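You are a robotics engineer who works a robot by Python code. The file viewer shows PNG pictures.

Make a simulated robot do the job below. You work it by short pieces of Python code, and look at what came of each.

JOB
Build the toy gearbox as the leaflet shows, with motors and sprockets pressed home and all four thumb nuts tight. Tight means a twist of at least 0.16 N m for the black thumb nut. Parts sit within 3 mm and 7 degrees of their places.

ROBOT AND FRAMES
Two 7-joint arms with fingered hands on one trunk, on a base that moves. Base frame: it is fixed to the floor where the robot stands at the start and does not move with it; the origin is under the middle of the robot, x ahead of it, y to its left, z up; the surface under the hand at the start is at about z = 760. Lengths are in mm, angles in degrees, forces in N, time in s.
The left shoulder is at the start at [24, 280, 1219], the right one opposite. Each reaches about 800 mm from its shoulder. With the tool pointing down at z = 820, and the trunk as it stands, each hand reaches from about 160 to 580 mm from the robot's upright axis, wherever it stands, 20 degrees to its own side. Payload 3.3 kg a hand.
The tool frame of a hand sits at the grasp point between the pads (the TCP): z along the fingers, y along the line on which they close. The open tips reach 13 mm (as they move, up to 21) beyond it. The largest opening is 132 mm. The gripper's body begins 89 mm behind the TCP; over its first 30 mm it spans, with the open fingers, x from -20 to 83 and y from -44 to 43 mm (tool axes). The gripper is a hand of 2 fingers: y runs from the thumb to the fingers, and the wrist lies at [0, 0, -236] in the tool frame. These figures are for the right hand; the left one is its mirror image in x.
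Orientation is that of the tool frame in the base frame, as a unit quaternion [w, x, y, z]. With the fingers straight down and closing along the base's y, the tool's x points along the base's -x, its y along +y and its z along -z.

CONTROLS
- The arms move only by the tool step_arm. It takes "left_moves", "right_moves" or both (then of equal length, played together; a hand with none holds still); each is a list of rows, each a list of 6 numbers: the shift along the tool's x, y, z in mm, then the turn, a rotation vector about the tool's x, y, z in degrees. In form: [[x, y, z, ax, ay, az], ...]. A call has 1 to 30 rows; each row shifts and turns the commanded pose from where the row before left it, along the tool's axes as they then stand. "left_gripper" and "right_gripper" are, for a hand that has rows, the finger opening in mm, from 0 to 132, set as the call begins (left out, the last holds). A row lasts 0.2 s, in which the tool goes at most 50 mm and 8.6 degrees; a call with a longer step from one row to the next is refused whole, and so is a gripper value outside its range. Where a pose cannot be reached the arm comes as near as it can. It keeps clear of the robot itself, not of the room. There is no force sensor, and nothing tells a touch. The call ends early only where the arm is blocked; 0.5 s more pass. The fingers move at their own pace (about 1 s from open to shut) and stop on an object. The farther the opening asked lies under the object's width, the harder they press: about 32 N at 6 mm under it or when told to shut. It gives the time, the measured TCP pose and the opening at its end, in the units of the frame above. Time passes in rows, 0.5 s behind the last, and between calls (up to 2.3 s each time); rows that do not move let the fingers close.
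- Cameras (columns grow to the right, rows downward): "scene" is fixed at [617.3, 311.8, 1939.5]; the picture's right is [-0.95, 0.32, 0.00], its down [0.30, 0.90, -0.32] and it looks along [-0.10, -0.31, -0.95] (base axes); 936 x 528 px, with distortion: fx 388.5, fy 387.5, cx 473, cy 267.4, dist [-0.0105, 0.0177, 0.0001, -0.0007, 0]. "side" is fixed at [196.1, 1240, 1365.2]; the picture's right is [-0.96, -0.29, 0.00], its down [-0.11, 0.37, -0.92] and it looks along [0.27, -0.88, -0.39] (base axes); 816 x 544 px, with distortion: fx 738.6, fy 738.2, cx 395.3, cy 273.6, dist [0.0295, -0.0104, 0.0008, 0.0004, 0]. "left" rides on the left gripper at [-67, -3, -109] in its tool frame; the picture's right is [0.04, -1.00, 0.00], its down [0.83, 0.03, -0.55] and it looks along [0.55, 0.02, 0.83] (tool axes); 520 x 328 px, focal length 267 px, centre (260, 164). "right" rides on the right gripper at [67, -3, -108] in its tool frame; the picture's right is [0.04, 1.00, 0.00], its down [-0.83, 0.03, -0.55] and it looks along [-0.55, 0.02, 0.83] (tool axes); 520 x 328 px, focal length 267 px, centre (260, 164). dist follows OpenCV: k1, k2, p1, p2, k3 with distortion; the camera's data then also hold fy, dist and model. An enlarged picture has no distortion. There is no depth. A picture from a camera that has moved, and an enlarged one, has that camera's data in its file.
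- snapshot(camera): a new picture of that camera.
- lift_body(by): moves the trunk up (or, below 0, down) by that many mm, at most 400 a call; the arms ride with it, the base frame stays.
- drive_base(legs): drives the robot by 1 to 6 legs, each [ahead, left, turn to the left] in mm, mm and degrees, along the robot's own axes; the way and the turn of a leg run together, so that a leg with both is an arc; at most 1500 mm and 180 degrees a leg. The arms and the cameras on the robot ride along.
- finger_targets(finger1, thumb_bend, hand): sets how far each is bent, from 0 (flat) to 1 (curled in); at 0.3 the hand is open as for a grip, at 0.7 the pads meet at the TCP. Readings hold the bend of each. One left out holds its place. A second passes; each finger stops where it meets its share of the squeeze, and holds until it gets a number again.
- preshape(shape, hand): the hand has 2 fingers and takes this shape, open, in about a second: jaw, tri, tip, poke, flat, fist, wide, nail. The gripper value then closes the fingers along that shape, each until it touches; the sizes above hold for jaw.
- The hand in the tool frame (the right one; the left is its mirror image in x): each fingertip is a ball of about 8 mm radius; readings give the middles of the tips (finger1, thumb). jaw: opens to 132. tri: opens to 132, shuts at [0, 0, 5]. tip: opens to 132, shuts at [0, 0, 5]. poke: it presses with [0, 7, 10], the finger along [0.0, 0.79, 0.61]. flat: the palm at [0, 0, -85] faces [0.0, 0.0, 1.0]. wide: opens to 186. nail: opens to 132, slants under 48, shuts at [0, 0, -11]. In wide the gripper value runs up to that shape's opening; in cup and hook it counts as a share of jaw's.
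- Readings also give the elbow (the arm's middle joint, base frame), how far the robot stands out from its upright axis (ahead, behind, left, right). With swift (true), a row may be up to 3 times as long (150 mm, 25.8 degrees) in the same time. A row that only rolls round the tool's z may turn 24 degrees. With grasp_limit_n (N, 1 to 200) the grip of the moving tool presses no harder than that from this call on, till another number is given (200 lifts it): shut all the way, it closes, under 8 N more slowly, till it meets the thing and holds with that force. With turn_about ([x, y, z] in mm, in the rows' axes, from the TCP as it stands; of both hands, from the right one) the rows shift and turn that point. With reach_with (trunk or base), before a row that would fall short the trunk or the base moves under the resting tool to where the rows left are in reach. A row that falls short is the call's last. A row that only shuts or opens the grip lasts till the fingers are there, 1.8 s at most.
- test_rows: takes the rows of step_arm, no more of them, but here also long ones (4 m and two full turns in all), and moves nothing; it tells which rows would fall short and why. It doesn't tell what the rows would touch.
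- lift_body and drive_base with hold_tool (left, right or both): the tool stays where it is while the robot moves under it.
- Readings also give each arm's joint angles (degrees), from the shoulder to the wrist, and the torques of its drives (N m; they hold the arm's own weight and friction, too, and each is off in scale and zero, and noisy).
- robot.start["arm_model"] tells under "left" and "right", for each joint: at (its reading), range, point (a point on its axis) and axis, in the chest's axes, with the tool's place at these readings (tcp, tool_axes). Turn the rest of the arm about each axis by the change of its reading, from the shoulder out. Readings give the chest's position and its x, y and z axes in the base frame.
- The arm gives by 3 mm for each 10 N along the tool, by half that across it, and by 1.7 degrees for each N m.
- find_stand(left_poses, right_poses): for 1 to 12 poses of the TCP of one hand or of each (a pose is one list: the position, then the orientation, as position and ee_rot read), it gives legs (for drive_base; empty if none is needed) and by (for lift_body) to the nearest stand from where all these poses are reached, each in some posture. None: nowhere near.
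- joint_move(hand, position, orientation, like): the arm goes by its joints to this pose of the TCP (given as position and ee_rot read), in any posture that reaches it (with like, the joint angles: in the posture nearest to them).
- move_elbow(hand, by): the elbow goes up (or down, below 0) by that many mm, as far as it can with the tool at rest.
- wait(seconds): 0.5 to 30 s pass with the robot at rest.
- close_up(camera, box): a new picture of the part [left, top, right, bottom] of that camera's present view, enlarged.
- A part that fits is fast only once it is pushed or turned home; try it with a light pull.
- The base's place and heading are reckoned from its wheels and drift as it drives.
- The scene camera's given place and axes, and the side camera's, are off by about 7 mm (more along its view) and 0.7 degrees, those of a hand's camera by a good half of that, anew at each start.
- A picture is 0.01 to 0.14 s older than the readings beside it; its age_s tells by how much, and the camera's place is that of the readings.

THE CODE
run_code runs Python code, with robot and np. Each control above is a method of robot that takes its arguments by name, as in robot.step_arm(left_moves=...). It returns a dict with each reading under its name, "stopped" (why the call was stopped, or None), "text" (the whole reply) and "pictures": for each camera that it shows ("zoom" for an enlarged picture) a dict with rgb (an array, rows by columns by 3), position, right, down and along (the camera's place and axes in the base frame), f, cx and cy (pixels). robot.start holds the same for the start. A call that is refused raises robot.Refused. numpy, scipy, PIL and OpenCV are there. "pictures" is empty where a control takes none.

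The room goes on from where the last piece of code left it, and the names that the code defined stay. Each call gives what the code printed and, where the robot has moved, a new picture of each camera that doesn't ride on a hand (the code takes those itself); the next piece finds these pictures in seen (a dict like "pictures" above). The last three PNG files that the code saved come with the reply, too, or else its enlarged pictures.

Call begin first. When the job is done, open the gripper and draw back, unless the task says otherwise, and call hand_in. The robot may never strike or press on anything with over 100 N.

Request:
begin()

```text
The code runs in /workdir/runs/start0.
clock: 0.0
left_position: [426.4, 248.1, 1073.8]
left_ee_rot: [-0.001, -0.001, 1.0, 0.0]
left_grip_width: 132.0
left_shape: jaw
left_bend: [0.3, 0.3]
left_fingertips: [[0.1, 73.5, 5.6], [0.4, -75.0, 5.1]]
left_joint angles: [127.7, 23.9, -114.7, 87.1, -83.7, 33.2, -122.3]
left_joint torques: [11.01, -1.18, 2.92, -3.39, 0.1, 0.0, -0.2]
left_elbow: [253.8, 372.5, 1375.1]
right_position: [395.7, -104.9, 1016.2]
right_ee_rot: [0.0, 0.0, 1.0, -0.001]
right_grip_width: 131.8
right_shape: jaw
right_bend: [0.3, 0.3]
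right_fingertips: [[0.1, 73.4, 4.3], [-0.6, -74.2, 5.5]]
right_joint angles: [122.5, 5.5, -113.0, 91.4, -69.6, 30.5, 85.1]
right_joint torques: [16.57, 2.2, 4.58, -1.61, 0.01, -0.25, 0.18]
right_elbow: [278.9, -281.2, 1361.6]
trunk travel left (down, up): [-500.0, 261.0]
robot x, y, heading: [-1.4, -5.1, 0.1]
stands out: [518.0, 280.0, 449.0, 345.0]
chest position: [9.0, 1.3, 1217.6]
chest axes: [[0.9997, 0.0, -0.0238], [0.0, 1.0, -0.0007], [0.0238, 0.0007, 0.9997]]
at 0 s; pictures: scene, side
```

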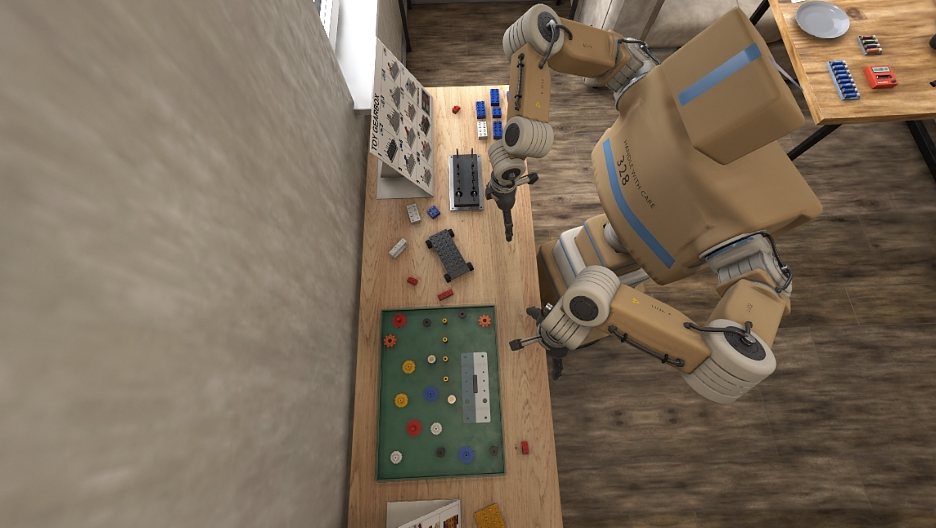

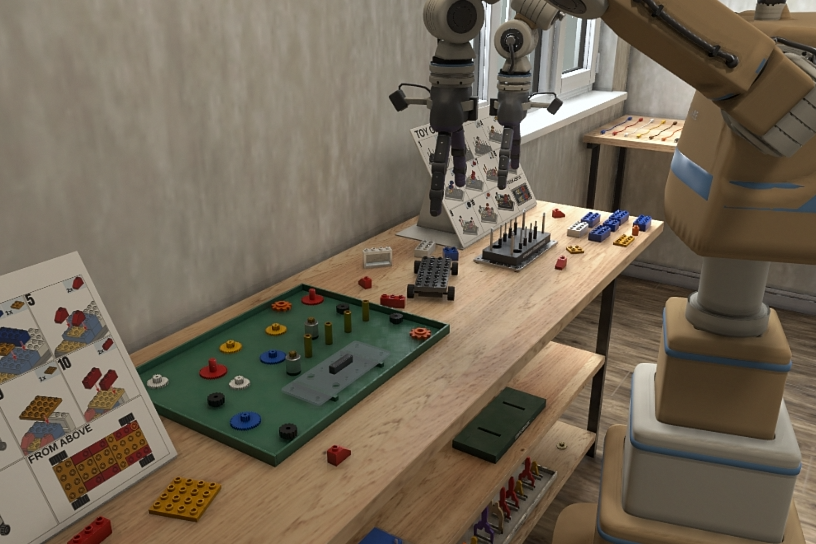

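```python
from PIL import Image
import cv2, os, json
def save(p,name,scale=1):
    im=Image.fromarray(p['rgb'] if isinstance(p,dict) else p)
    if scale!=1: im=im.resize((int(im.width*scale),int(im.height*scale)),Image.LANCZOS)
    im.save(name)
r=robot.close_up(camera='scene',box=[360,30,520,220]); print(r['text']); save(r['pictures']['zoom'],'a.png')
r=robot.close_up(camera='scene',box=[360,295,520,490]); save(r['pictures']['zoom'],'b.png')
r=robot.close_up(camera='side',box=[400,105,570,280]); save(r['pictures']['zoom'],'c.png')
print({k:v for k,v in r['pictures']['zoom'].items() if k!='rgb'}, r['pictures']['zoom']['rgb'].shape)
print({k:v for k,v in robot.start.items() if k not in('pictures','text')})
```

```text
2.75 times; it has an f, cx and cy of its own
{'position': array([ 196.1, 1240. , 1365.2]), 'right': array([-0.9561, -0.293 ,  0.    ]), 'down': array([-0.1135,  0.3706, -0.9218]), 'along': array([ 0.2701, -0.8814, -0.3876]), 'f': 2288.3, 'cx': 130.6, 'cy': 521.9, 'age_s': 0.115} (542, 816, 3)
{'stopped': None, 'clock': 0.0, 'left_position': [426.4, 248.1, 1073.8], 'left_ee_rot': [-0.001, -0.001, 1.0, 0.0], 'left_grip_width': 132.0, 'left_shape': 'jaw', 'left_bend': [0.3, 0.3], 'left_fingertips': [[0.1, 73.5, 5.6], [0.4, -75.0, 5.1]], 'left_joint angles': [127.7, 23.9, -114.7, 87.1, -83.7, 33.2, -122.3], 'left_joint torques': [11.01, -1.18, 2.92, -3.39, 0.1, 0.0, -0.2], 'left_elbow': [253.8, 372.5, 1375.1], 'right_position': [395.7, -104.9, 1016.2], 'right_ee_rot': [0.0, 0.0, 1.0, -0.001], 'right_grip_width': 131.8, 'right_shape': 'jaw', 'right_bend': [0.3, 0.3], 'right_fingertips': [[0.1, 73.4, 4.3], [-0.6, -74.2, 5.5]], 'right_joint angles': [122.5, 5.5, -113.0, 91.4, -69.6, 30.5, 85.1], 'right_joint torques': [16.57, 2.2, 4.58, -1.61, 0.01, -0.25, 0.18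], 'right_elbow': [278.9, -281.2, 1361.6], 'trunk travel left (down, up)': [-500.0, 261.0], 'robot x, y, heading': [-1.4, -5.1, 0.1], 'stands out': [518.0, 280.0, 449.0, 345.0], 'chest position': [9.0, 1.3, 1217.6], 'chest axes': [[0.9997, 0.0, -0.0238], [0.0, 1.0, -0.0007], [0.0238, 0.0007, 0.9997]], 'arm_model': {'left': {'at': [127.68, 23.9, -114.74, 87.09, -83.75, 33.2, -122.26], 'range': [[-66.0, 170.0], [-23.0, 147.0], [-147.0, 147.0], [2.0, 144.0], [-84.0, 84.0], [-115.0, 115.0], [-172.0, 172.0]], 'point': [[14.9, 213.4, 1.0], [14.9, 279.4, 1.1], [77.9, 314.8, 50.2], [240.5, 373.8, 161.8], [375.6, 226.3, 162.8], [409.9, 247.0, 104.5], [411.4, 247.0, 49.5]], 'axis': [[0.0, -1.0, -0.0007], [-0.6145, -0.0005, 0.7889], [-0.7213, -0.4048, -0.5621], [0.4244, 0.3831, -0.8204], [-0.6925, -0.4464, -0.5667], [-0.5337, 0.8456, -0.0139], [-0.027, -0.0006, 0.9996]], 'slides': [False, False, False, False, False, False, False], 'tcp': [416.3, 247.2, -131.8], 'tool_axes': [[-0.9996, -0.0001, -0.027], [-0.0001, 1.0, 0.0006], [0.027, 0.0006, -0.9996]]}, 'right': {'at': [122.47, 5.46, -112.97, 91.4, -69.6, 30.53, 85.14], 'range': [[-66.0, 170.0], [-23.0, 147.0], [-147.0, 147.0], [2.0, 144.0], [-84.0, 84.0], [-115.0, 115.0], [-172.0, 172.0]], 'point': [[14.9, -215.0, 0.7], [14.9, -281.0, 0.7], [88.1, -289.4, 47.7], [266.9, -282.9, 149.4], [343.1, -103.0, 106.3], [380.5, -106.1, 46.3], [382.0, -106.1, -8.7]], 'axis': [[0.0, -1.0, -0.0007], [0.5403, 0.0006, -0.8415], [0.8377, -0.0955, 0.5378], [-0.4662, 0.3879, 0.7951], [0.8444, -0.0731, 0.5308], [0.085, 0.9964, 0.002], [0.0267, -0.0003, -0.9996]], 'slides': [False, False, False, False, False, False, False], 'tcp': [386.9, -106.1, -190.0], 'tool_axes': [[-0.9996, 0.0002, -0.0267], [0.0002, 1.0, -0.0002], [0.0267, -0.0003, -0.9996]]}}}
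at 0 s; pictures: a.png, b.png, c.png
```

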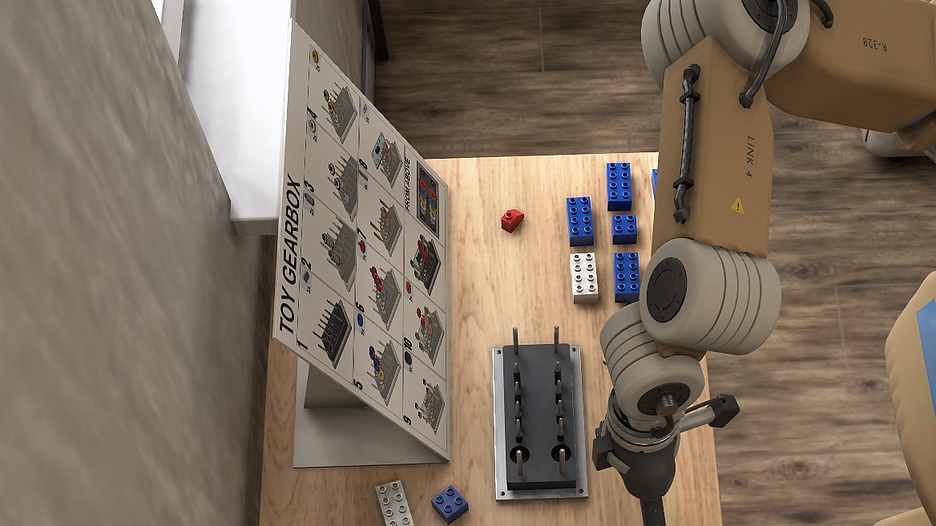

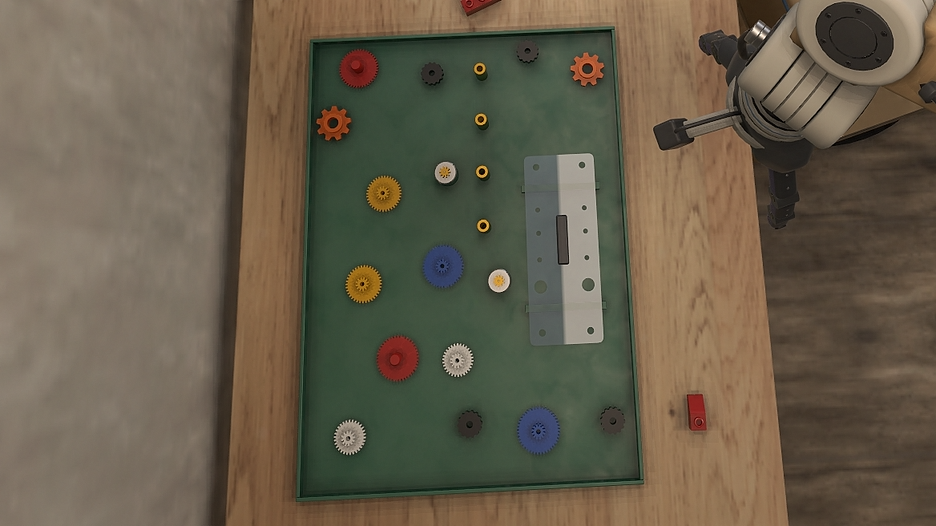

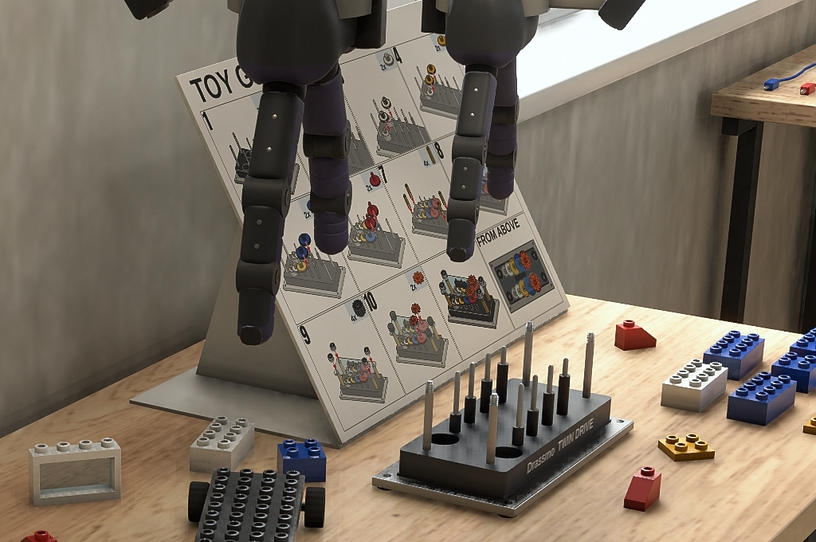

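```python
r=robot.snapshot(camera='right'); save(r['pictures']['right'],'a.png',2); print({k:v for k,v in r['pictures']['right'].items() if k!='rgb'})
r=robot.snapshot(camera='left'); save(r['pictures']['left'],'b.png',2); print({k:v for k,v in r['pictures']['left'].items() if k!='rgb'})
print(r.keys())
print({k:{kk:vv for kk,vv in v.items() if kk!='rgb'} for k,v in robot.start['pictures'].items()})
```

```text
{'position': array([ 328.8, -108.6, 1124.1]), 'right': array([-0.0407,  0.9992, -0.0019]), 'down': array([0.8327, 0.035 , 0.5527]), 'along': array([ 0.5523,  0.0209, -0.8334]), 'f': 266.6, 'cx': 260.0, 'cy': 164.0, 'age_s': 0.032}
{'position': array([ 492.6,  244.8, 1182. ]), 'right': array([-4.030e-02, -9.992e-01,  8.000e-04]), 'down': array([-0.8318,  0.034 ,  0.5541]), 'along': array([-0.5537,  0.0217, -0.8324]), 'f': 266.6, 'cx': 260.0, 'cy': 164.0, 'age_s': 0.032}
dict_keys(['stopped', 'text', 'taken', 'pictures'])
{'scene': {'position': array([ 617.3,  311.8, 1939.5]), 'right': array([-0.9477,  0.3192,  0.    ]), 'down': array([ 0.3019,  0.8965, -0.3244]), 'along': array([-0.1035, -0.3074, -0.9459]), 'f': 388.5, 'cx': 473.0, 'cy': 267.4, 'fy': 387.5, 'dist': array([-0.0105,  0.0177,  0.0001, -0.0007,  0.    ]), 'model': 'radial', 'age_s': 0.085}, 'right': {'position': array([ 328.8, -108.6, 1124.1]), 'right': array([-0.0407,  0.9992, -0.0019]), 'down': array([0.8327, 0.035 , 0.5527]), 'along': array([ 0.5523,  0.0209, -0.8334]), 'f': 266.6, 'cx': 260.0, 'cy': 164.0, 'age_s': 0.032}, 'left': {'position': array([ 492.6,  244.8, 1182. ]), 'right': array([-4.030e-02, -9.992e-01,  8.000e-04]), 'down': array([-0.8318,  0.034 ,  0.5541]), 'along': array([-0.5537,  0.0217, -0.8324]), 'f': 266.6, 'cx': 260.0, 'cy': 164.0, 'age_s': 0.032}, 'side': {'position': array([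 196.1, 1240. , 1365.2]), 'right': array([-0.9561, -0.293 ,  0.    ]), 'down': array([-0.1135,  0.3706, -0.9218]), 'along': array([ 0.2701, -0.8814, -0.3876]), 'f': 738.6, 'cx': 395.3, 'cy': 273.6, 'fy': 738.2, 'dist': array([ 0.0295, -0.0104,  0.0008,  0.0004,  0.    ]), 'model': 'radial', 'age_s': 0.115}}
at 0 s; pictures: a.png, b.png
```

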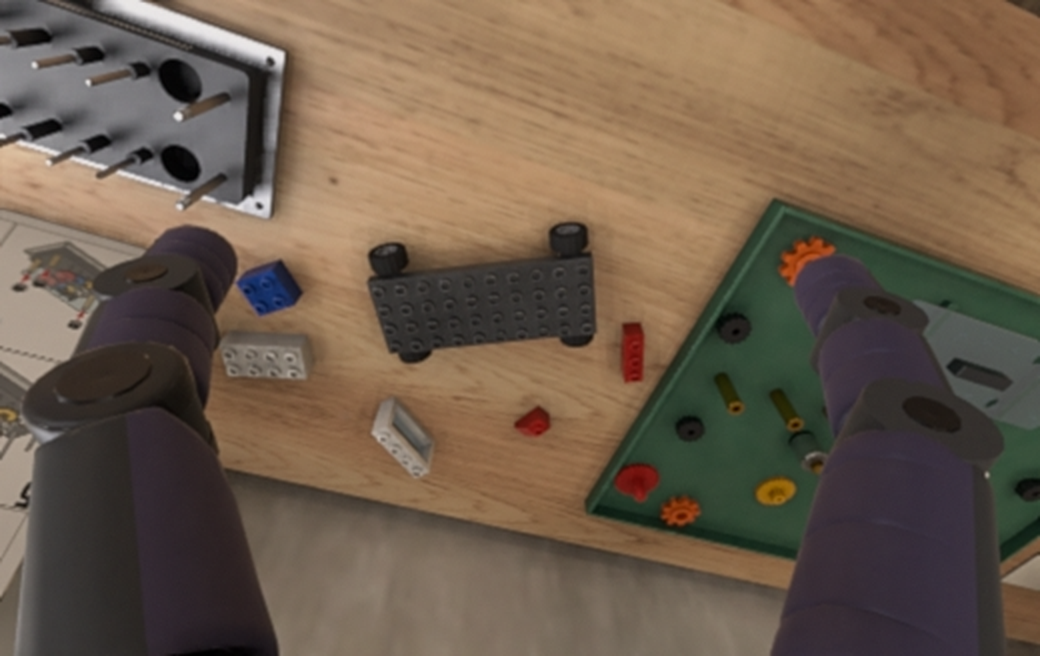

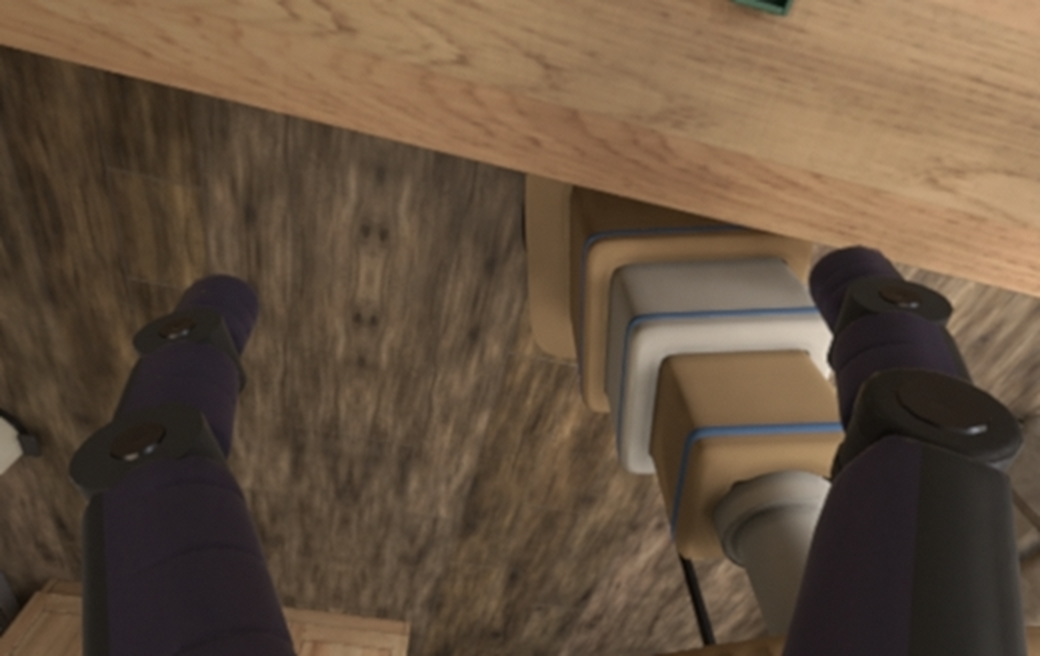

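```python
from scipy.spatial.transform import Rotation as Rot
np.set_printoptions(precision=2,suppress=True,linewidth=150)
def camR(p): return np.array([p['right'],p['down'],p['along']],float)
def ray(p,u,v):
    f=p['f']; fy=p.get('fy',f)
    if 'dist' in p:
        K=np.array([[f,0,p['cx']],[0,fy,p['cy']],[0,0,1]])
        x,y=cv2.undistortPoints(np.array([[[u,v]]],float),K,np.array(p['dist'],float))[0,0]
    else: x=(u-p['cx'])/f; y=(v-p['cy'])/fy
    d=camR(p).T@np.array([x,y,1.]); return np.array(p['position'],float),d/np.linalg.norm(d)
def onz(p,u,v,z):
    o,d=ray(p,u,v); return o+d*(z-o[2])/d[2]
def proj(p,X):
    X=np.atleast_2d(np.array(X,float)); c=(X-np.array(p['position']))@camR(p).T
    f=p['f']; fy=p.get('fy',f)
    if 'dist' in p:
        K=np.array([[f,0,p['cx']],[0,fy,p['cy']],[0,0,1]])
        return cv2.projectPoints(c,np.zeros(3),np.zeros(3),K,np.array(p['dist'],float))[0].reshape(-1,2).squeeze()
    return np.c_[c[:,0]/c[:,2]*f+p['cx'],c[:,1]/c[:,2]*fy+p['cy']].squeeze()
def tri(rays):
    A=np.zeros((3,3)); b=np.zeros(3)
    for o,d in rays:
        M=np.eye(3)-np.outer(d,d); A+=M; b+=M@o
    X=np.linalg.solve(A,b)
    return X,[float(np.linalg.norm(np.cross(X-o,d))) for o,d in rays]
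S=robot.start['pictures']['scene']; SD=robot.start['pictures']['side']
for n,(u,v) in dict(tableFR=(521,86),tableFL=(562,527),tableBL=(348,527),tableB=(364,200),base1=(449,155),base2=(480,154),base3=(483,210),base4=(449,211),tray1=(382,309),tray2=(495,306),tray3=(505,475),tray4=(376,481),leafBL=(432,197),leafBR=(433,97),car=(449,255)).items():
    print(n,onz(S,u,v,760))
print(tri([ray(S,432,197),ray(SD,462,249)]))
print(tri([ray(S,368,152),ray(SD,410,129)]))
print(tri([ray(S,505,475),ray(SD,275,460)]))
```

```text
tableFR [  78.59 -710.95  760.  ]
tableFL [496.94 683.93 760.  ]
tableBL [1026.16  504.95  760.  ]
tableB [ 763.08 -421.56  760.  ]
base1 [ 433.66 -501.6   760.  ]
base2 [ 327.48 -470.32  760.  ]
base3 [ 390.49 -255.75  760.  ]
base4 [ 500.61 -288.83  760.  ]
tray1 [798.8  -32.05 760.  ]
tray2 [464.04  70.65 760.  ]
tray3 [596.35 522.45 760.  ]
tray4 [931.54 424.57 760.  ]
leafBL [ 539.7  -358.47  760.  ]
leafBR [ 413.33 -767.82  760.  ]
car [ 548.43 -136.8   760.  ]
(array([ 531.8 , -374.24,  736.96]), [6.715945467497041, 6.715945467497058])
(array([ 677.99, -419.55, 1004.9 ]), [9.063162852312734, 9.06316285231285])
(array([590.13, 519.37, 760.13]), [6.923828033374758, 6.923828033374535])
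at 0 s; pictures: none, as the robot has not moved
```

```python
import time
ST=dict(robot.start)
def upd(r):
    for k,v in r.items():
        if k not in('pictures','text'): ST[k]=v
    if r.get('stopped'): print('STOPPED:',r['stopped'])
    return r
def q2R(q): return Rot.from_quat([q[1],q[2],q[3],q[0]]).as_matrix()
def R2q(R):
    q=Rot.from_matrix(R).as_quat(); return [float(q[3]),float(q[0]),float(q[1]),float(q[2])]
def pose(h): return np.array(ST[h+'_position'],float),q2R(ST[h+'_ee_rot'])
def Rz(a): return Rot.from_euler('z',a,degrees=True).as_matrix()
def Ry(a): return Rot.from_euler('y',a,degrees=True).as_matrix()
def Rx(a): return Rot.from_euler('x',a,degrees=True).as_matrix()
D0=np.diag([-1.,1,-1])
def down(yaw,pitch=0): return Rz(yaw)@Ry(-pitch)@D0   # pitch>0: fingers lean ahead
def mkrows(p0,R0,p1,R1,v=40,w=8,nmin=1):
    rv=Rot.from_matrix(R0.T@R1).as_rotvec(degrees=True)
    n=max(nmin,int(np.ceil(np.linalg.norm(p1-p0)/v)),int(np.ceil(np.linalg.norm(rv)/w)))
    rows=[];R=R0.copy(); dR=Rot.from_rotvec(rv/n,degrees=True).as_matrix()
    for i in range(n):
        rows.append([float(x) for x in list(R.T@((p1-p0)/n))+list(rv/n)]); R=R@dR
    return rows
def test(h,p,R):
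    p0,R0=pose(h); rows=mkrows(p0,R0,np.array(p,float),R)
    if len(rows)>30: rows=mkrows(p0,R0,np.array(p,float),R,v=100,w=20)
    return robot.test_rows(**{h+'_moves':rows})['text']
def goto(h,p,R=None,grip=None,v=40,w=8,nmin=1,**kw):
    p0,R0=pose(h)
    if R is None: R=R0
    rows=mkrows(p0,R0,np.array(p,float),R,v,w,nmin)
    while rows:
        a={h+'_moves':rows[:30]}; rows=rows[30:]
        if grip is not None: a[h+'_gripper']=grip
        r=upd(robot.step_arm(**a,**kw))
        if r.get('stopped'): break
    p2,R2=pose(h)
    e=np.linalg.norm(p2-p); ea=np.degrees(Rot.from_matrix(R2.T@R).magnitude())
    if e>2 or ea>1.5: print('goto err',h,p2-p,ea)
    return r
print(test('right',[330,-480,1050],down(-17,20)))
print(test('right',[380,-480,1050],down(-17,25)))
print(robot.find_stand(right_poses=[[413,-379,800]+R2q(down(-17))],left_poses=[[860,0,770]+R2q(down(-17))])['text'])
```

```text
right hand would fall short: row 10 (row 10: joint 3, 5 at its end (1 is at the shoulder); short by 18.0 mm and 1.0 degrees; another posture of the arm reaches the last pose; with reach_with the robot looks for a place from which the rows are in reach)
right fingertips at the last pose, as now bent (base frame): [[352.0, -410.0, 1047.0], [309.0, -552.0, 1047.0]]
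every row is in reach
right fingertips at the last pose, as now bent (base frame): [[402.0, -411.0, 1047.0], [359.0, -552.0, 1047.0]]
legs: None
by: None
at 0 s; pictures: scene, side
```

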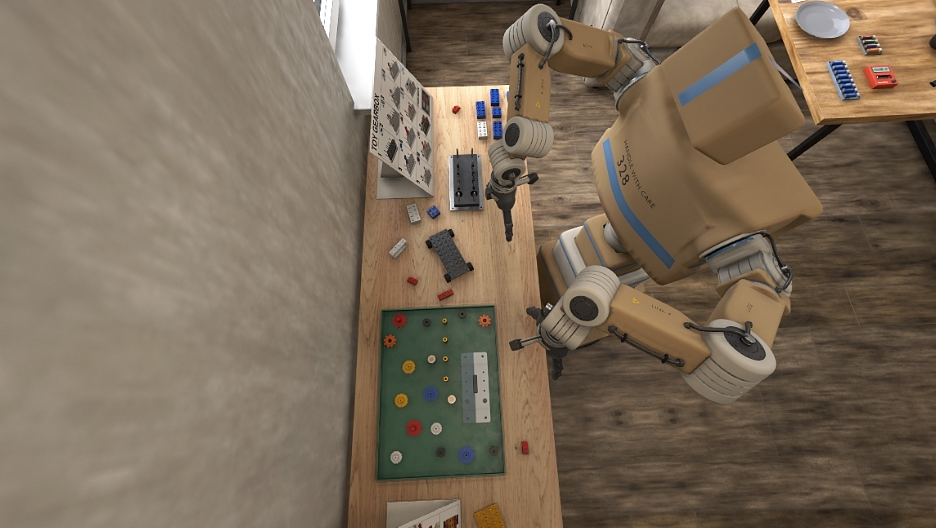

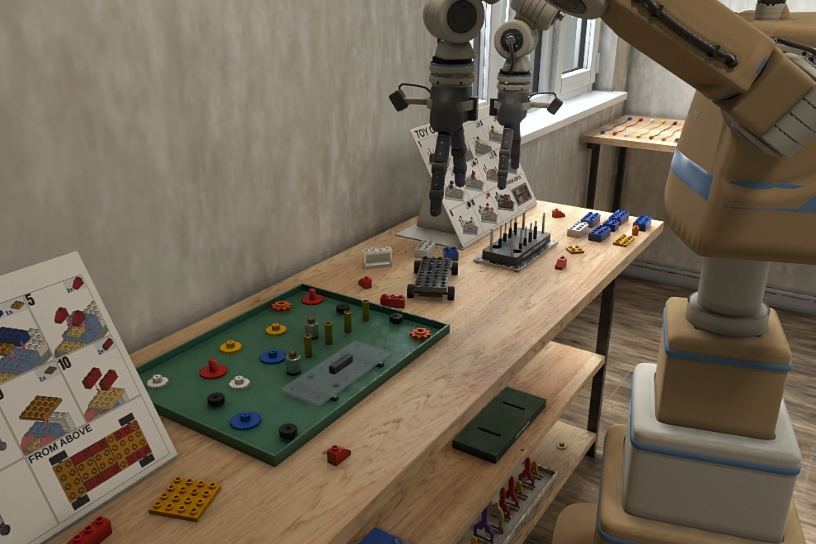

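```python
r=goto('right',[380,-480,1050],down(-17,15))
def snap(c,box=None):
    if box is None: return robot.snapshot(camera=c)['pictures'][c]
    return robot.close_up(camera=c,box=[int(b) for b in box])['pictures']['zoom']
p=snap('right'); save(p['rgb'][::-1,::-1],'a.png',2)
print(r['text'])
```

```text
goto err right [-0.3 -2.8  0.3] 0.20888544016304225
clock: 2.5
left_position: [427.1, 246.4, 1074.6]
left_ee_rot: [-0.001, -0.001, 1.0, 0.0]
left_grip_width: 132.0
left_shape: jaw
left_bend: [0.3, 0.3]
left_fingertips: [[0.1, 73.5, 5.6], [0.4, -75.0, 5.1]]
left_joint angles: [127.5, 23.9, -114.9, 86.7, -83.6, 33.2, -122.6]
left_joint torques: [10.79, -0.3, 3.0, -4.25, 0.14, -0.04, -0.32]
left_elbow: [252.6, 374.7, 1375.7]
right_position: [379.7, -482.8, 1050.3]
right_ee_rot: [0.128, 0.146, 0.981, -0.018]
right_grip_width: 131.8
right_shape: jaw
right_bend: [0.3, 0.3]
right_fingertips: [[0.1, 73.4, 4.3], [-0.6, -74.2, 5.5]]
right_joint angles: [148.0, 65.8, -133.9, 108.3, -83.8, 10.6, 53.1]
right_joint torques: [9.86, -5.28, 5.65, -0.93, 0.23, -0.5, 0.21]
right_elbow: [113.2, -535.9, 1323.6]
right joints allow a turn about the tool's z of: [120.0, -220.0]
trunk travel left (down, up): [-500.0, 261.0]
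robot x, y, heading: [-1.4, -5.1, 0.1]
stands out: [518.0, 280.0, 446.0, 612.0]
chest position: [7.6, -2.5, 1218.9]
chest axes: [[0.9997, 0.0001, -0.0229], [-0.0001, 1.0, 0.0015], [0.0229, -0.0015, 0.9997]]
at 2 s; pictures: scene, side, a.png
```

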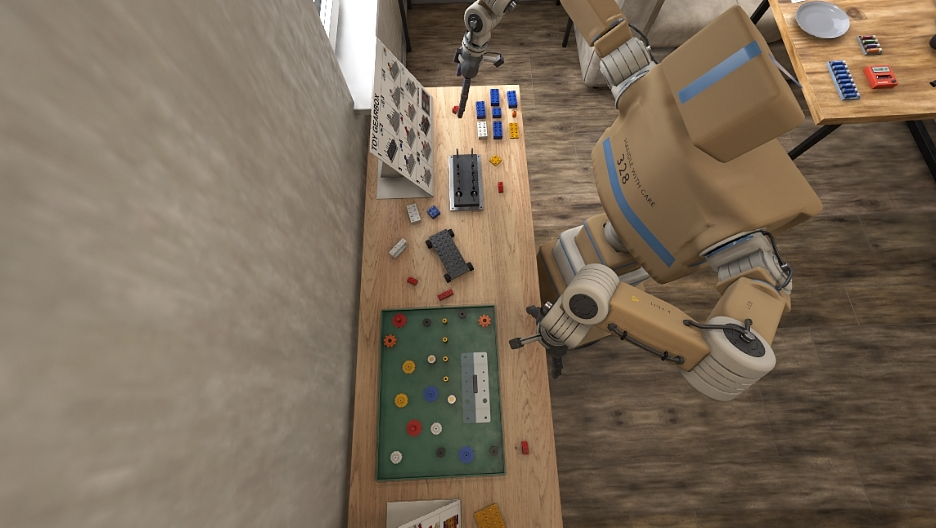

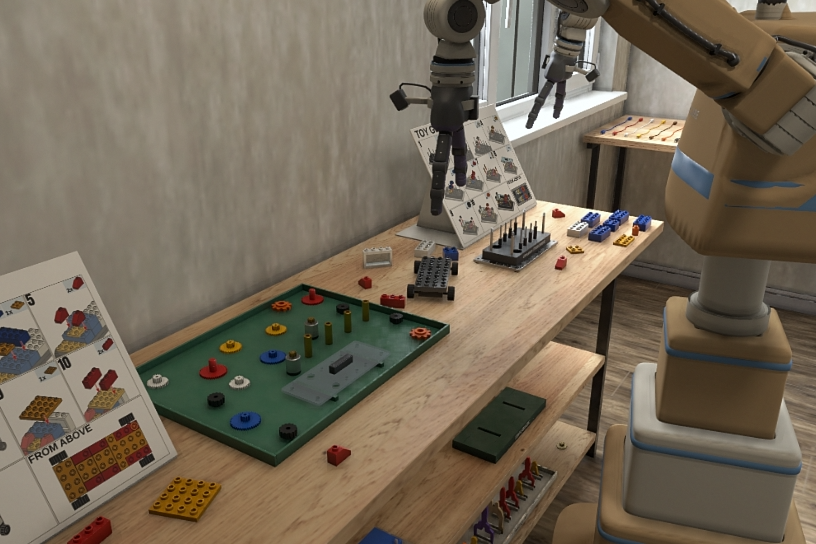

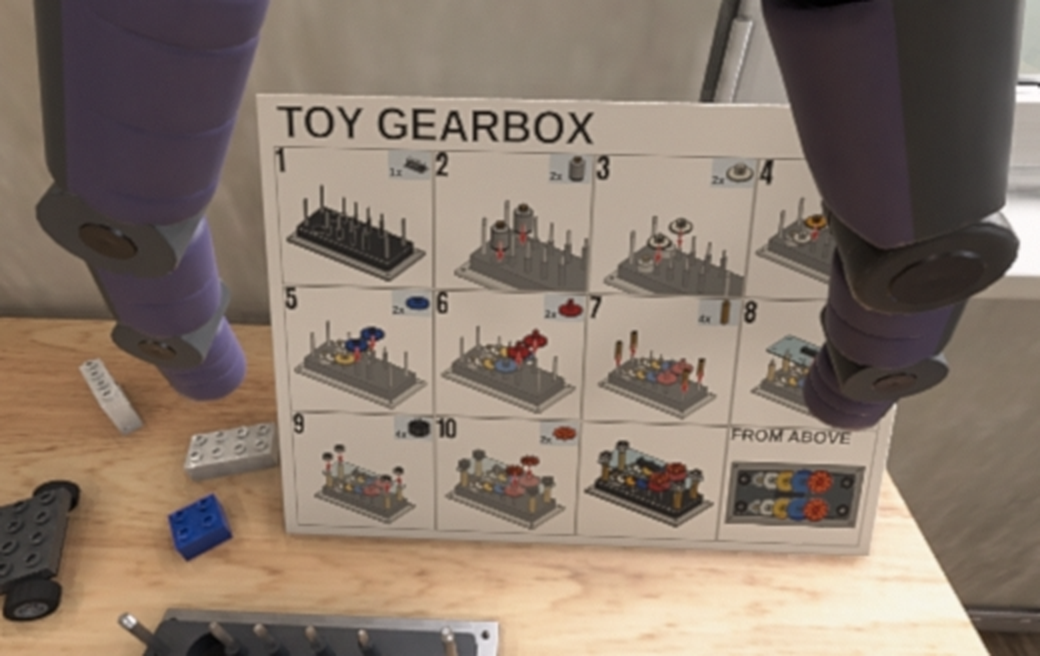

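```python
r=goto('right',[365,-515,1050],down(-17,15))
p=snap('right')
save(p['rgb'][::-1,::-1],'a.png',2)
def flipbox(x0,y0,x1,y1): return [520-x1/2,328-y1/2,520-x0/2,328-y0/2]
z=snap('right',flipbox(200,140,530,420)); print(z['f'],z['rgb'].shape); save(z['rgb'][::-1,::-1],'b.png',2)
```

```text
goto err right [-3.2  2.4  2.1] 0.2461459093101
624.7 (328, 520, 3)
at 4 s; pictures: scene, side, a.png, b.png
```

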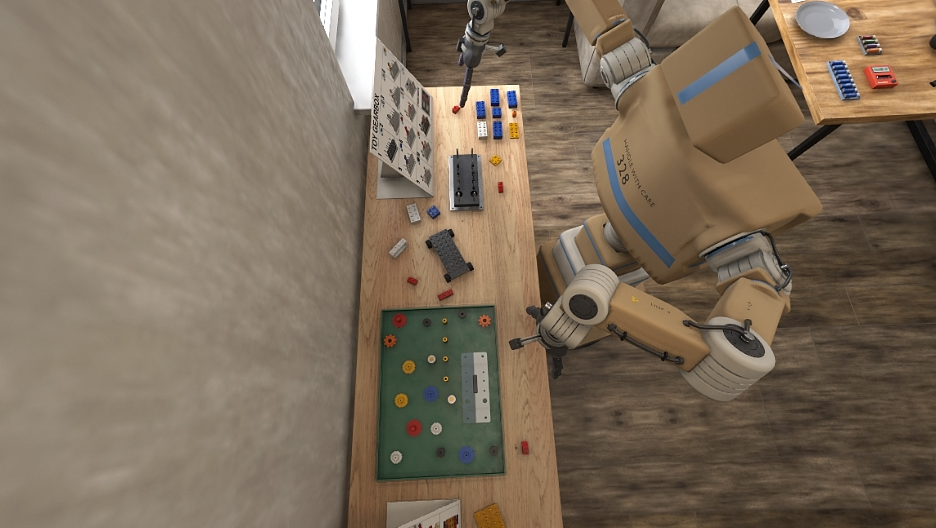

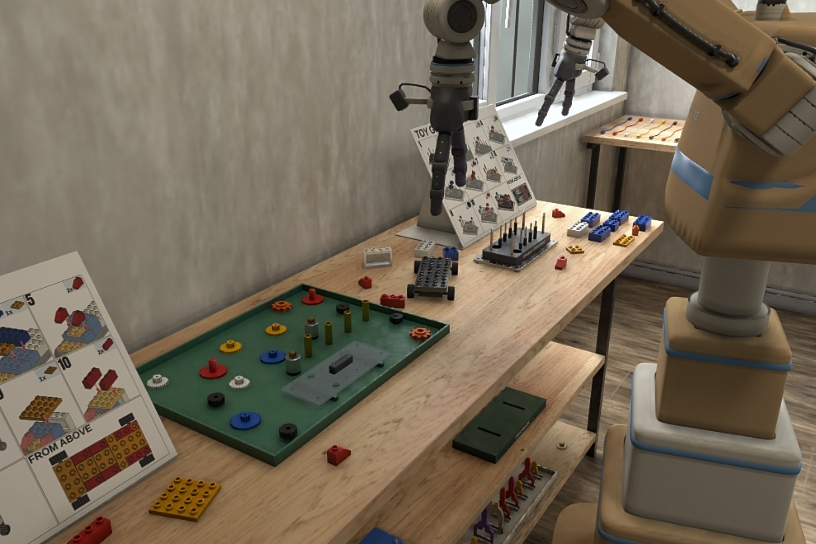

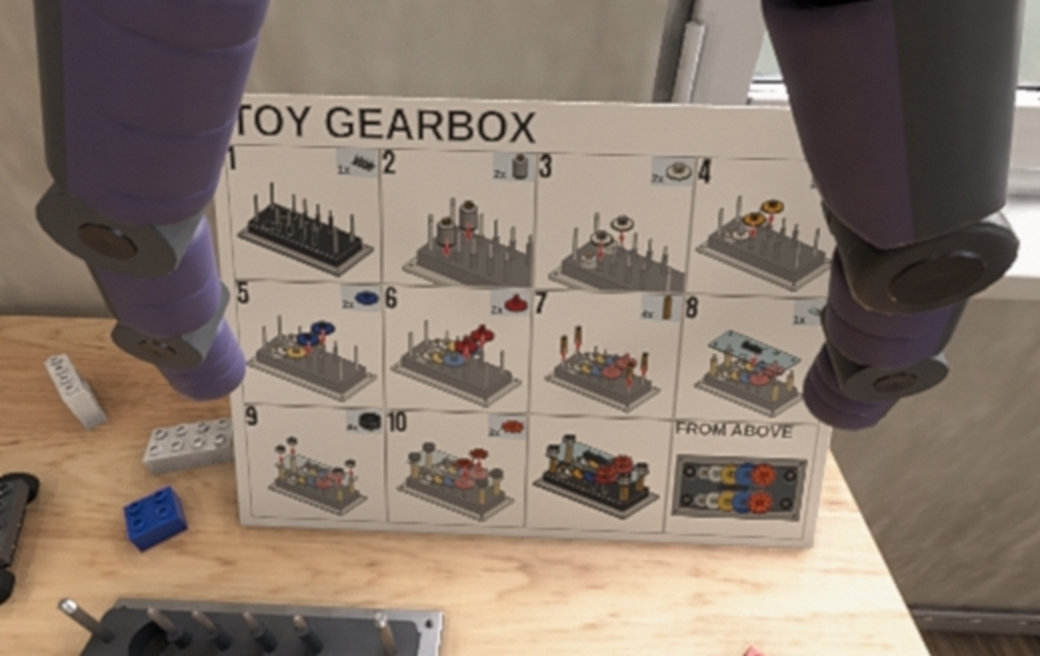

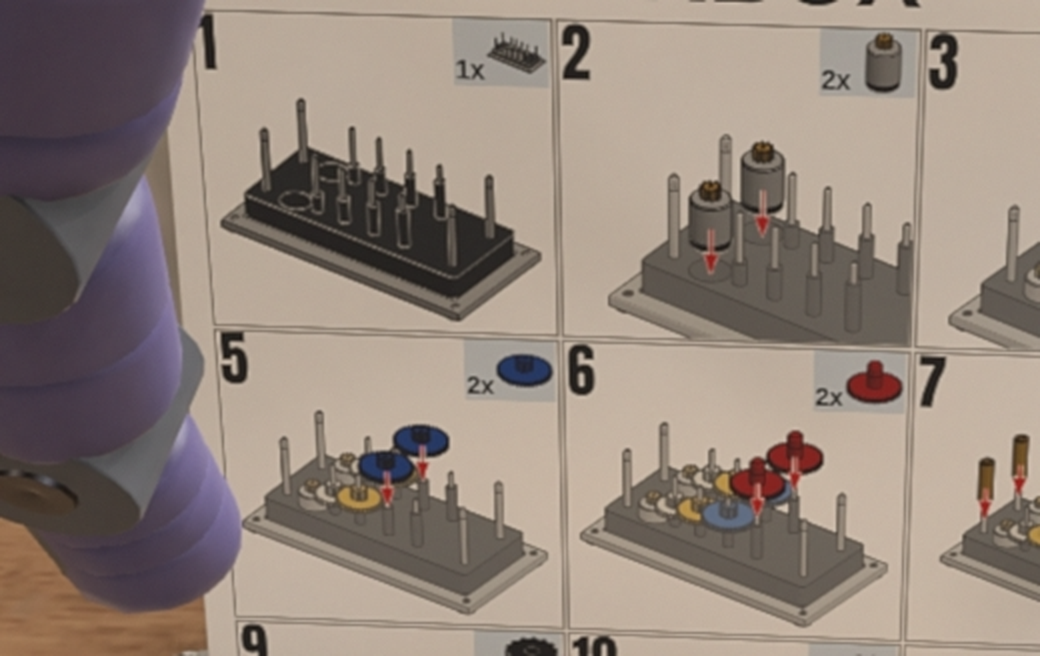

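```python
def zf(b): return snap('right',flipbox(*b))['rgb'][::-1,::-1]
def grid(ims,nc):
    while len(ims)%nc: ims.append(np.zeros_like(ims[0]))
    return np.vstack([np.hstack(ims[i:i+nc]) for i in range(0,len(ims),nc)])
save(grid([zf((370,170,560,290)),zf((520,170,710,290)),zf((660,170,850,290)),zf((520,295,710,415))],2),'a.png',1.4)
save(grid([zf((660,300,850,420)),zf((220,405,410,525)),zf((370,410,560,530)),zf((510,415,700,535))],2),'b.png',1.4)
save(zf((655,425,830,535)),'c.png',2)
```

```text
at 4 s; pictures: a.png, b.png, c.png
```

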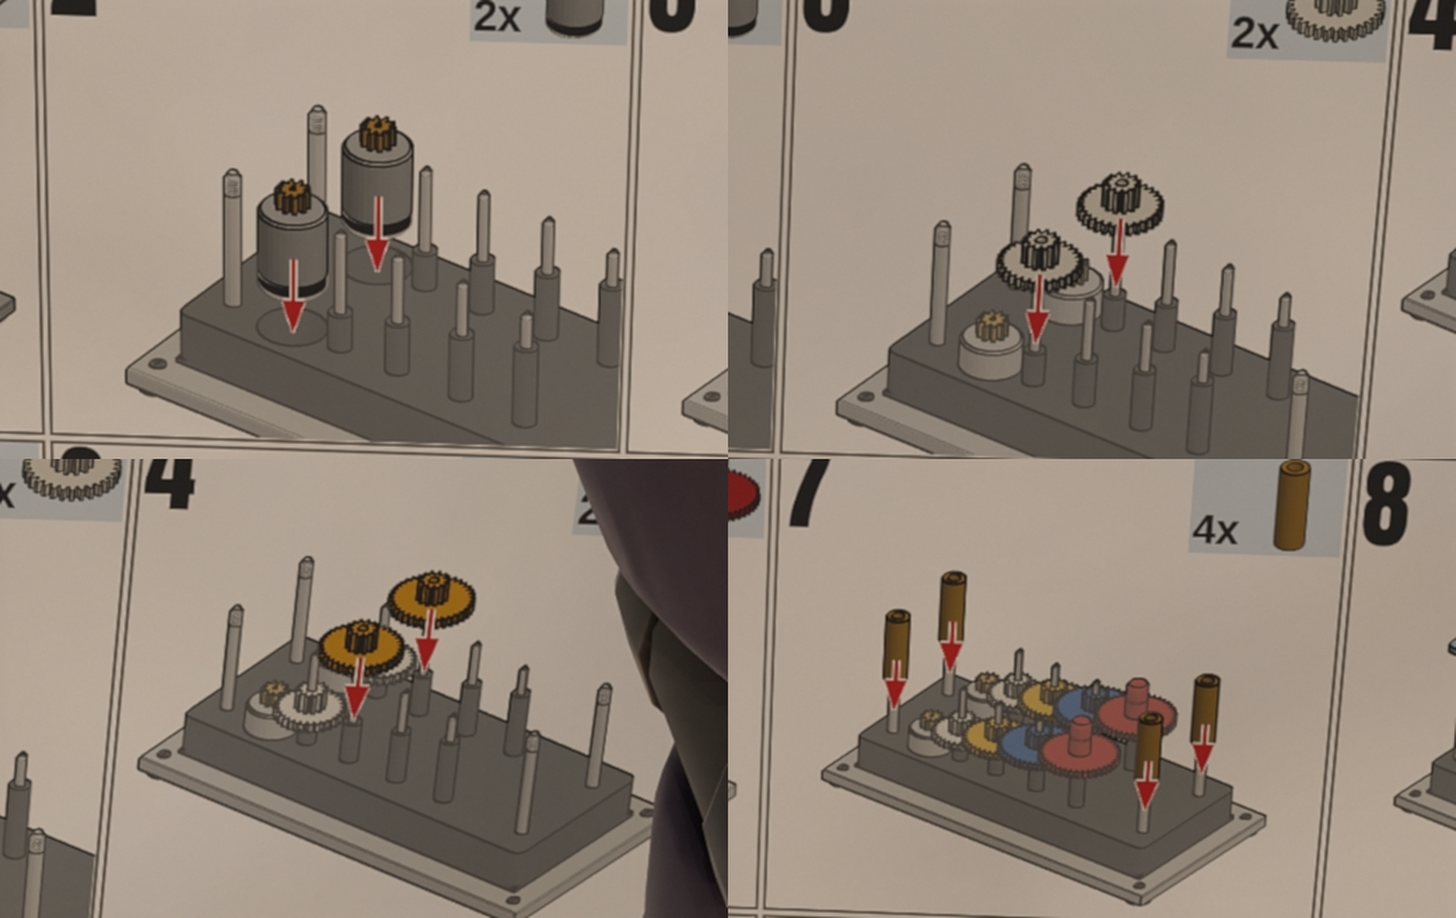

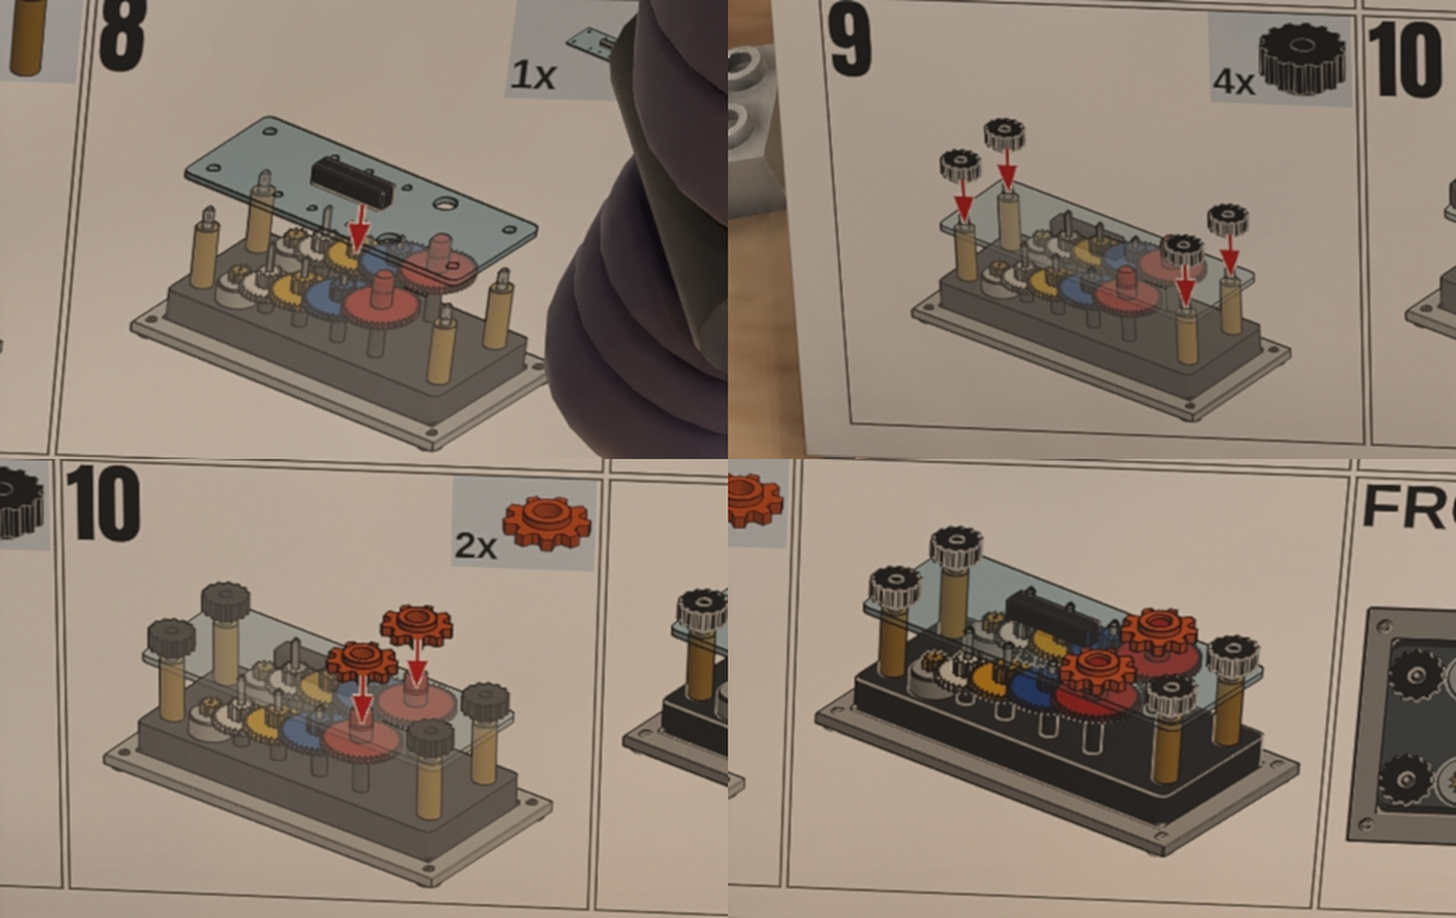

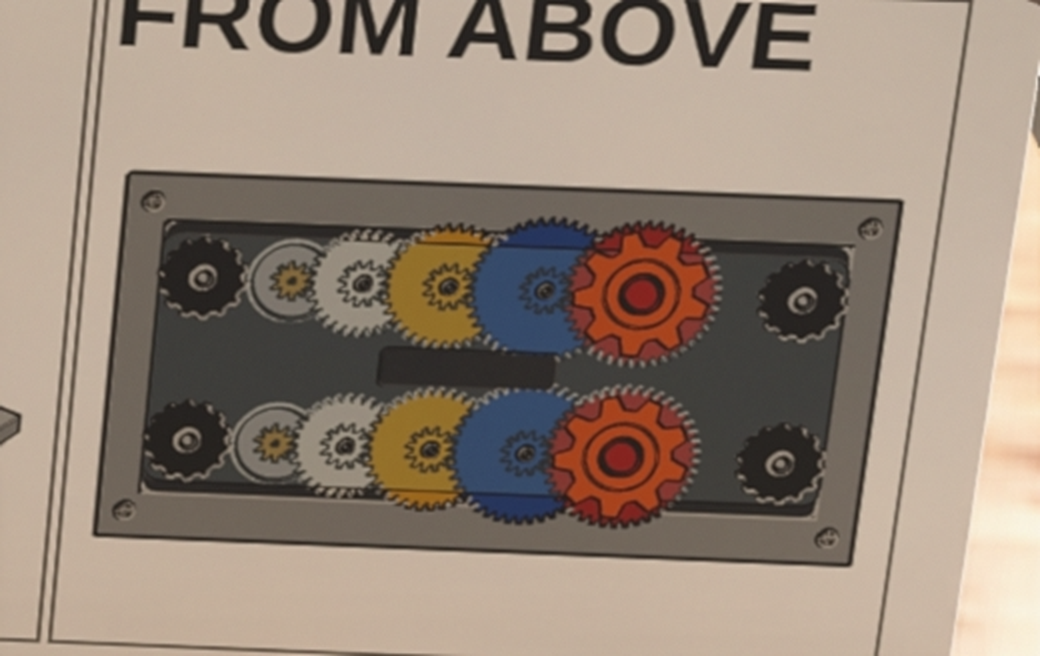

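```python
TH=-16.7
def al(p): q=Rz(-TH)@np.array(p,float); return q
def xy(a,l,z): return Rz(TH)@np.array([a,l,z],float)
zt=snap('scene',[360,295,520,490])
parts_px=dict(red1=(358,68),red2=(397,358),spr1=(587,69),spr2=(333,123),nut1=(433,73),nut2=(527,51),nut3=(470,423),nut4=(612,419),sp1=(480,69),sp2=(481,120),sp3=(482,172),sp4=(483,226),mot1=(445,172),mot2=(499,280),yel1=(383,193),yel2=(363,284),blu1=(442,266),blu2=(538,430),wh1=(457,360),wh2=(349,437),cover=(562,240))
P0={}
for k,(u,v) in parts_px.items():
    z=800 if k[:2] in('mo',) or (k[:2]=='sp' and k[2]!='r') else 770
    P0[k]=onz(zt,u,v,z); print(k,P0[k],al(P0[k]))
for k in ['spr2','wh2','mot1','cover']:
    for h in ['left','right']:
        for yaw in [TH,TH+180]:
            r=robot.find_stand(**{h+'_poses':[list(P0[k][:2])+[780]+R2q(down(yaw))]}); print(k,h,yaw,r['legs'],r['by'])
for h in ['left','right']:
    r=robot.find_stand(**{h+'_poses':[[413,-379,830]+R2q(down(TH))]}); print(h,r['legs'],r['by'])
```

```text
red1 [756.73  21.61 770.  ] [718.6  238.15 770.  ]
red2 [797.61 328.66 770.  ] [669.52 544.   770.  ]
spr1 [511.28 105.49 770.  ] [459.41 247.96 770.  ]
spr2 [799.23  72.55 770.  ] [744.67 299.16 770.  ]
nut1 [677.83  54.21 770.  ] [633.67 246.7  770.  ]
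nut2 [569.24  64.13 770.  ] [526.81 225.   770.  ]
nut3 [743.79 411.48 770.  ] [594.18 607.86 770.  ]
nut4 [605.41 454.17 770.  ] [449.36 608.99 770.  ]
sp1 [625.88  73.1  800.  ] [578.48 249.87 800.  ]
sp2 [641.44 126.85 800.  ] [577.93 305.83 800.  ]
sp3 [656.82 179.94 800.  ] [577.41 361.1  800.  ]
sp4 [672.33 233.31 800.  ] [576.92 416.67 800.  ]
mot1 [694.29 167.32 800.  ] [616.93 359.78 800.  ]
mot2 [672.63 289.94 800.  ] [560.94 471.   800.  ]
yel1 [766.77 163.41 770.  ] [687.47 376.86 770.  ]
yel2 [812.01 247.15 770.  ] [706.74 470.06 770.  ]
blu1 [727.42 256.48 770.  ] [623.03 454.7  770.  ]
blu2 [680.15 439.74 770.  ] [525.1  616.64 770.  ]
wh1 [739.13 350.38 770.  ] [607.27 548.   770.  ]
wh2 [863.98 384.62 770.  ] [717.01 616.67 770.  ]
cover [597.62 272.17 770.  ] [494.21 432.42 770.  ]
spr2 left -16.7 [[75.0, 0.0, 0.0], [0.0, 0.0, -60.0]] -200.0
spr2 left 163.3 [[75.0, 0.0, 0.0], [0.0, 0.0, -60.0]] -200.0
spr2 right -16.7 [[75.0, 150.0, 0.0], [0.0, 0.0, 60.0]] -200.0
spr2 right 163.3 [[75.0, 0.0, 0.0], [0.0, 0.0, 90.0]] -200.0
wh2 left -16.7 [[150.0, 300.0, 0.0], [0.0, 0.0, -60.0]] -200.0
wh2 left 163.3 [[150.0, 300.0, 0.0], [0.0, 0.0, -60.0]] -200.0
wh2 right -16.7 [[225.0, 525.0, 0.0], [0.0, 0.0, 60.0]] 0.0
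wh2 right 163.3 [[225.0, 525.0, 0.0], [0.0, 0.0, 60.0]] 0.0
mot1 left -16.7 [[75.0, 0.0, 0.0], [0.0, 0.0, -30.0]] -200.0
mot1 left 163.3 [[75.0, 0.0, 0.0], [0.0, 0.0, -30.0]] -200.0
mot1 right -16.7 [[150.0, 300.0, 0.0], [0.0, 0.0, 15.0]] -200.0
mot1 right 163.3 [[150.0, 300.0, 0.0], [0.0, 0.0, 15.0]] -200.0
cover left -16.7 [[75.0, 0.0, 0.0], [0.0, 0.0, -15.0]] -100.0
cover left 163.3 [[75.0, 0.0, 0.0], [0.0, 0.0, -15.0]] -100.0
cover right -16.7 [[150.0, 300.0, 0.0], [0.0, 0.0, 15.0]] -100.0
cover right 163.3 [[150.0, 300.0, 0.0], [0.0, 0.0, 15.0]] -100.0
left [[0.0, -225.0, 0.0], [0.0, 0.0, -30.0]] -200.0
right [] 0.0
at 4 s; pictures: scene, side, 027_zoom.png
```

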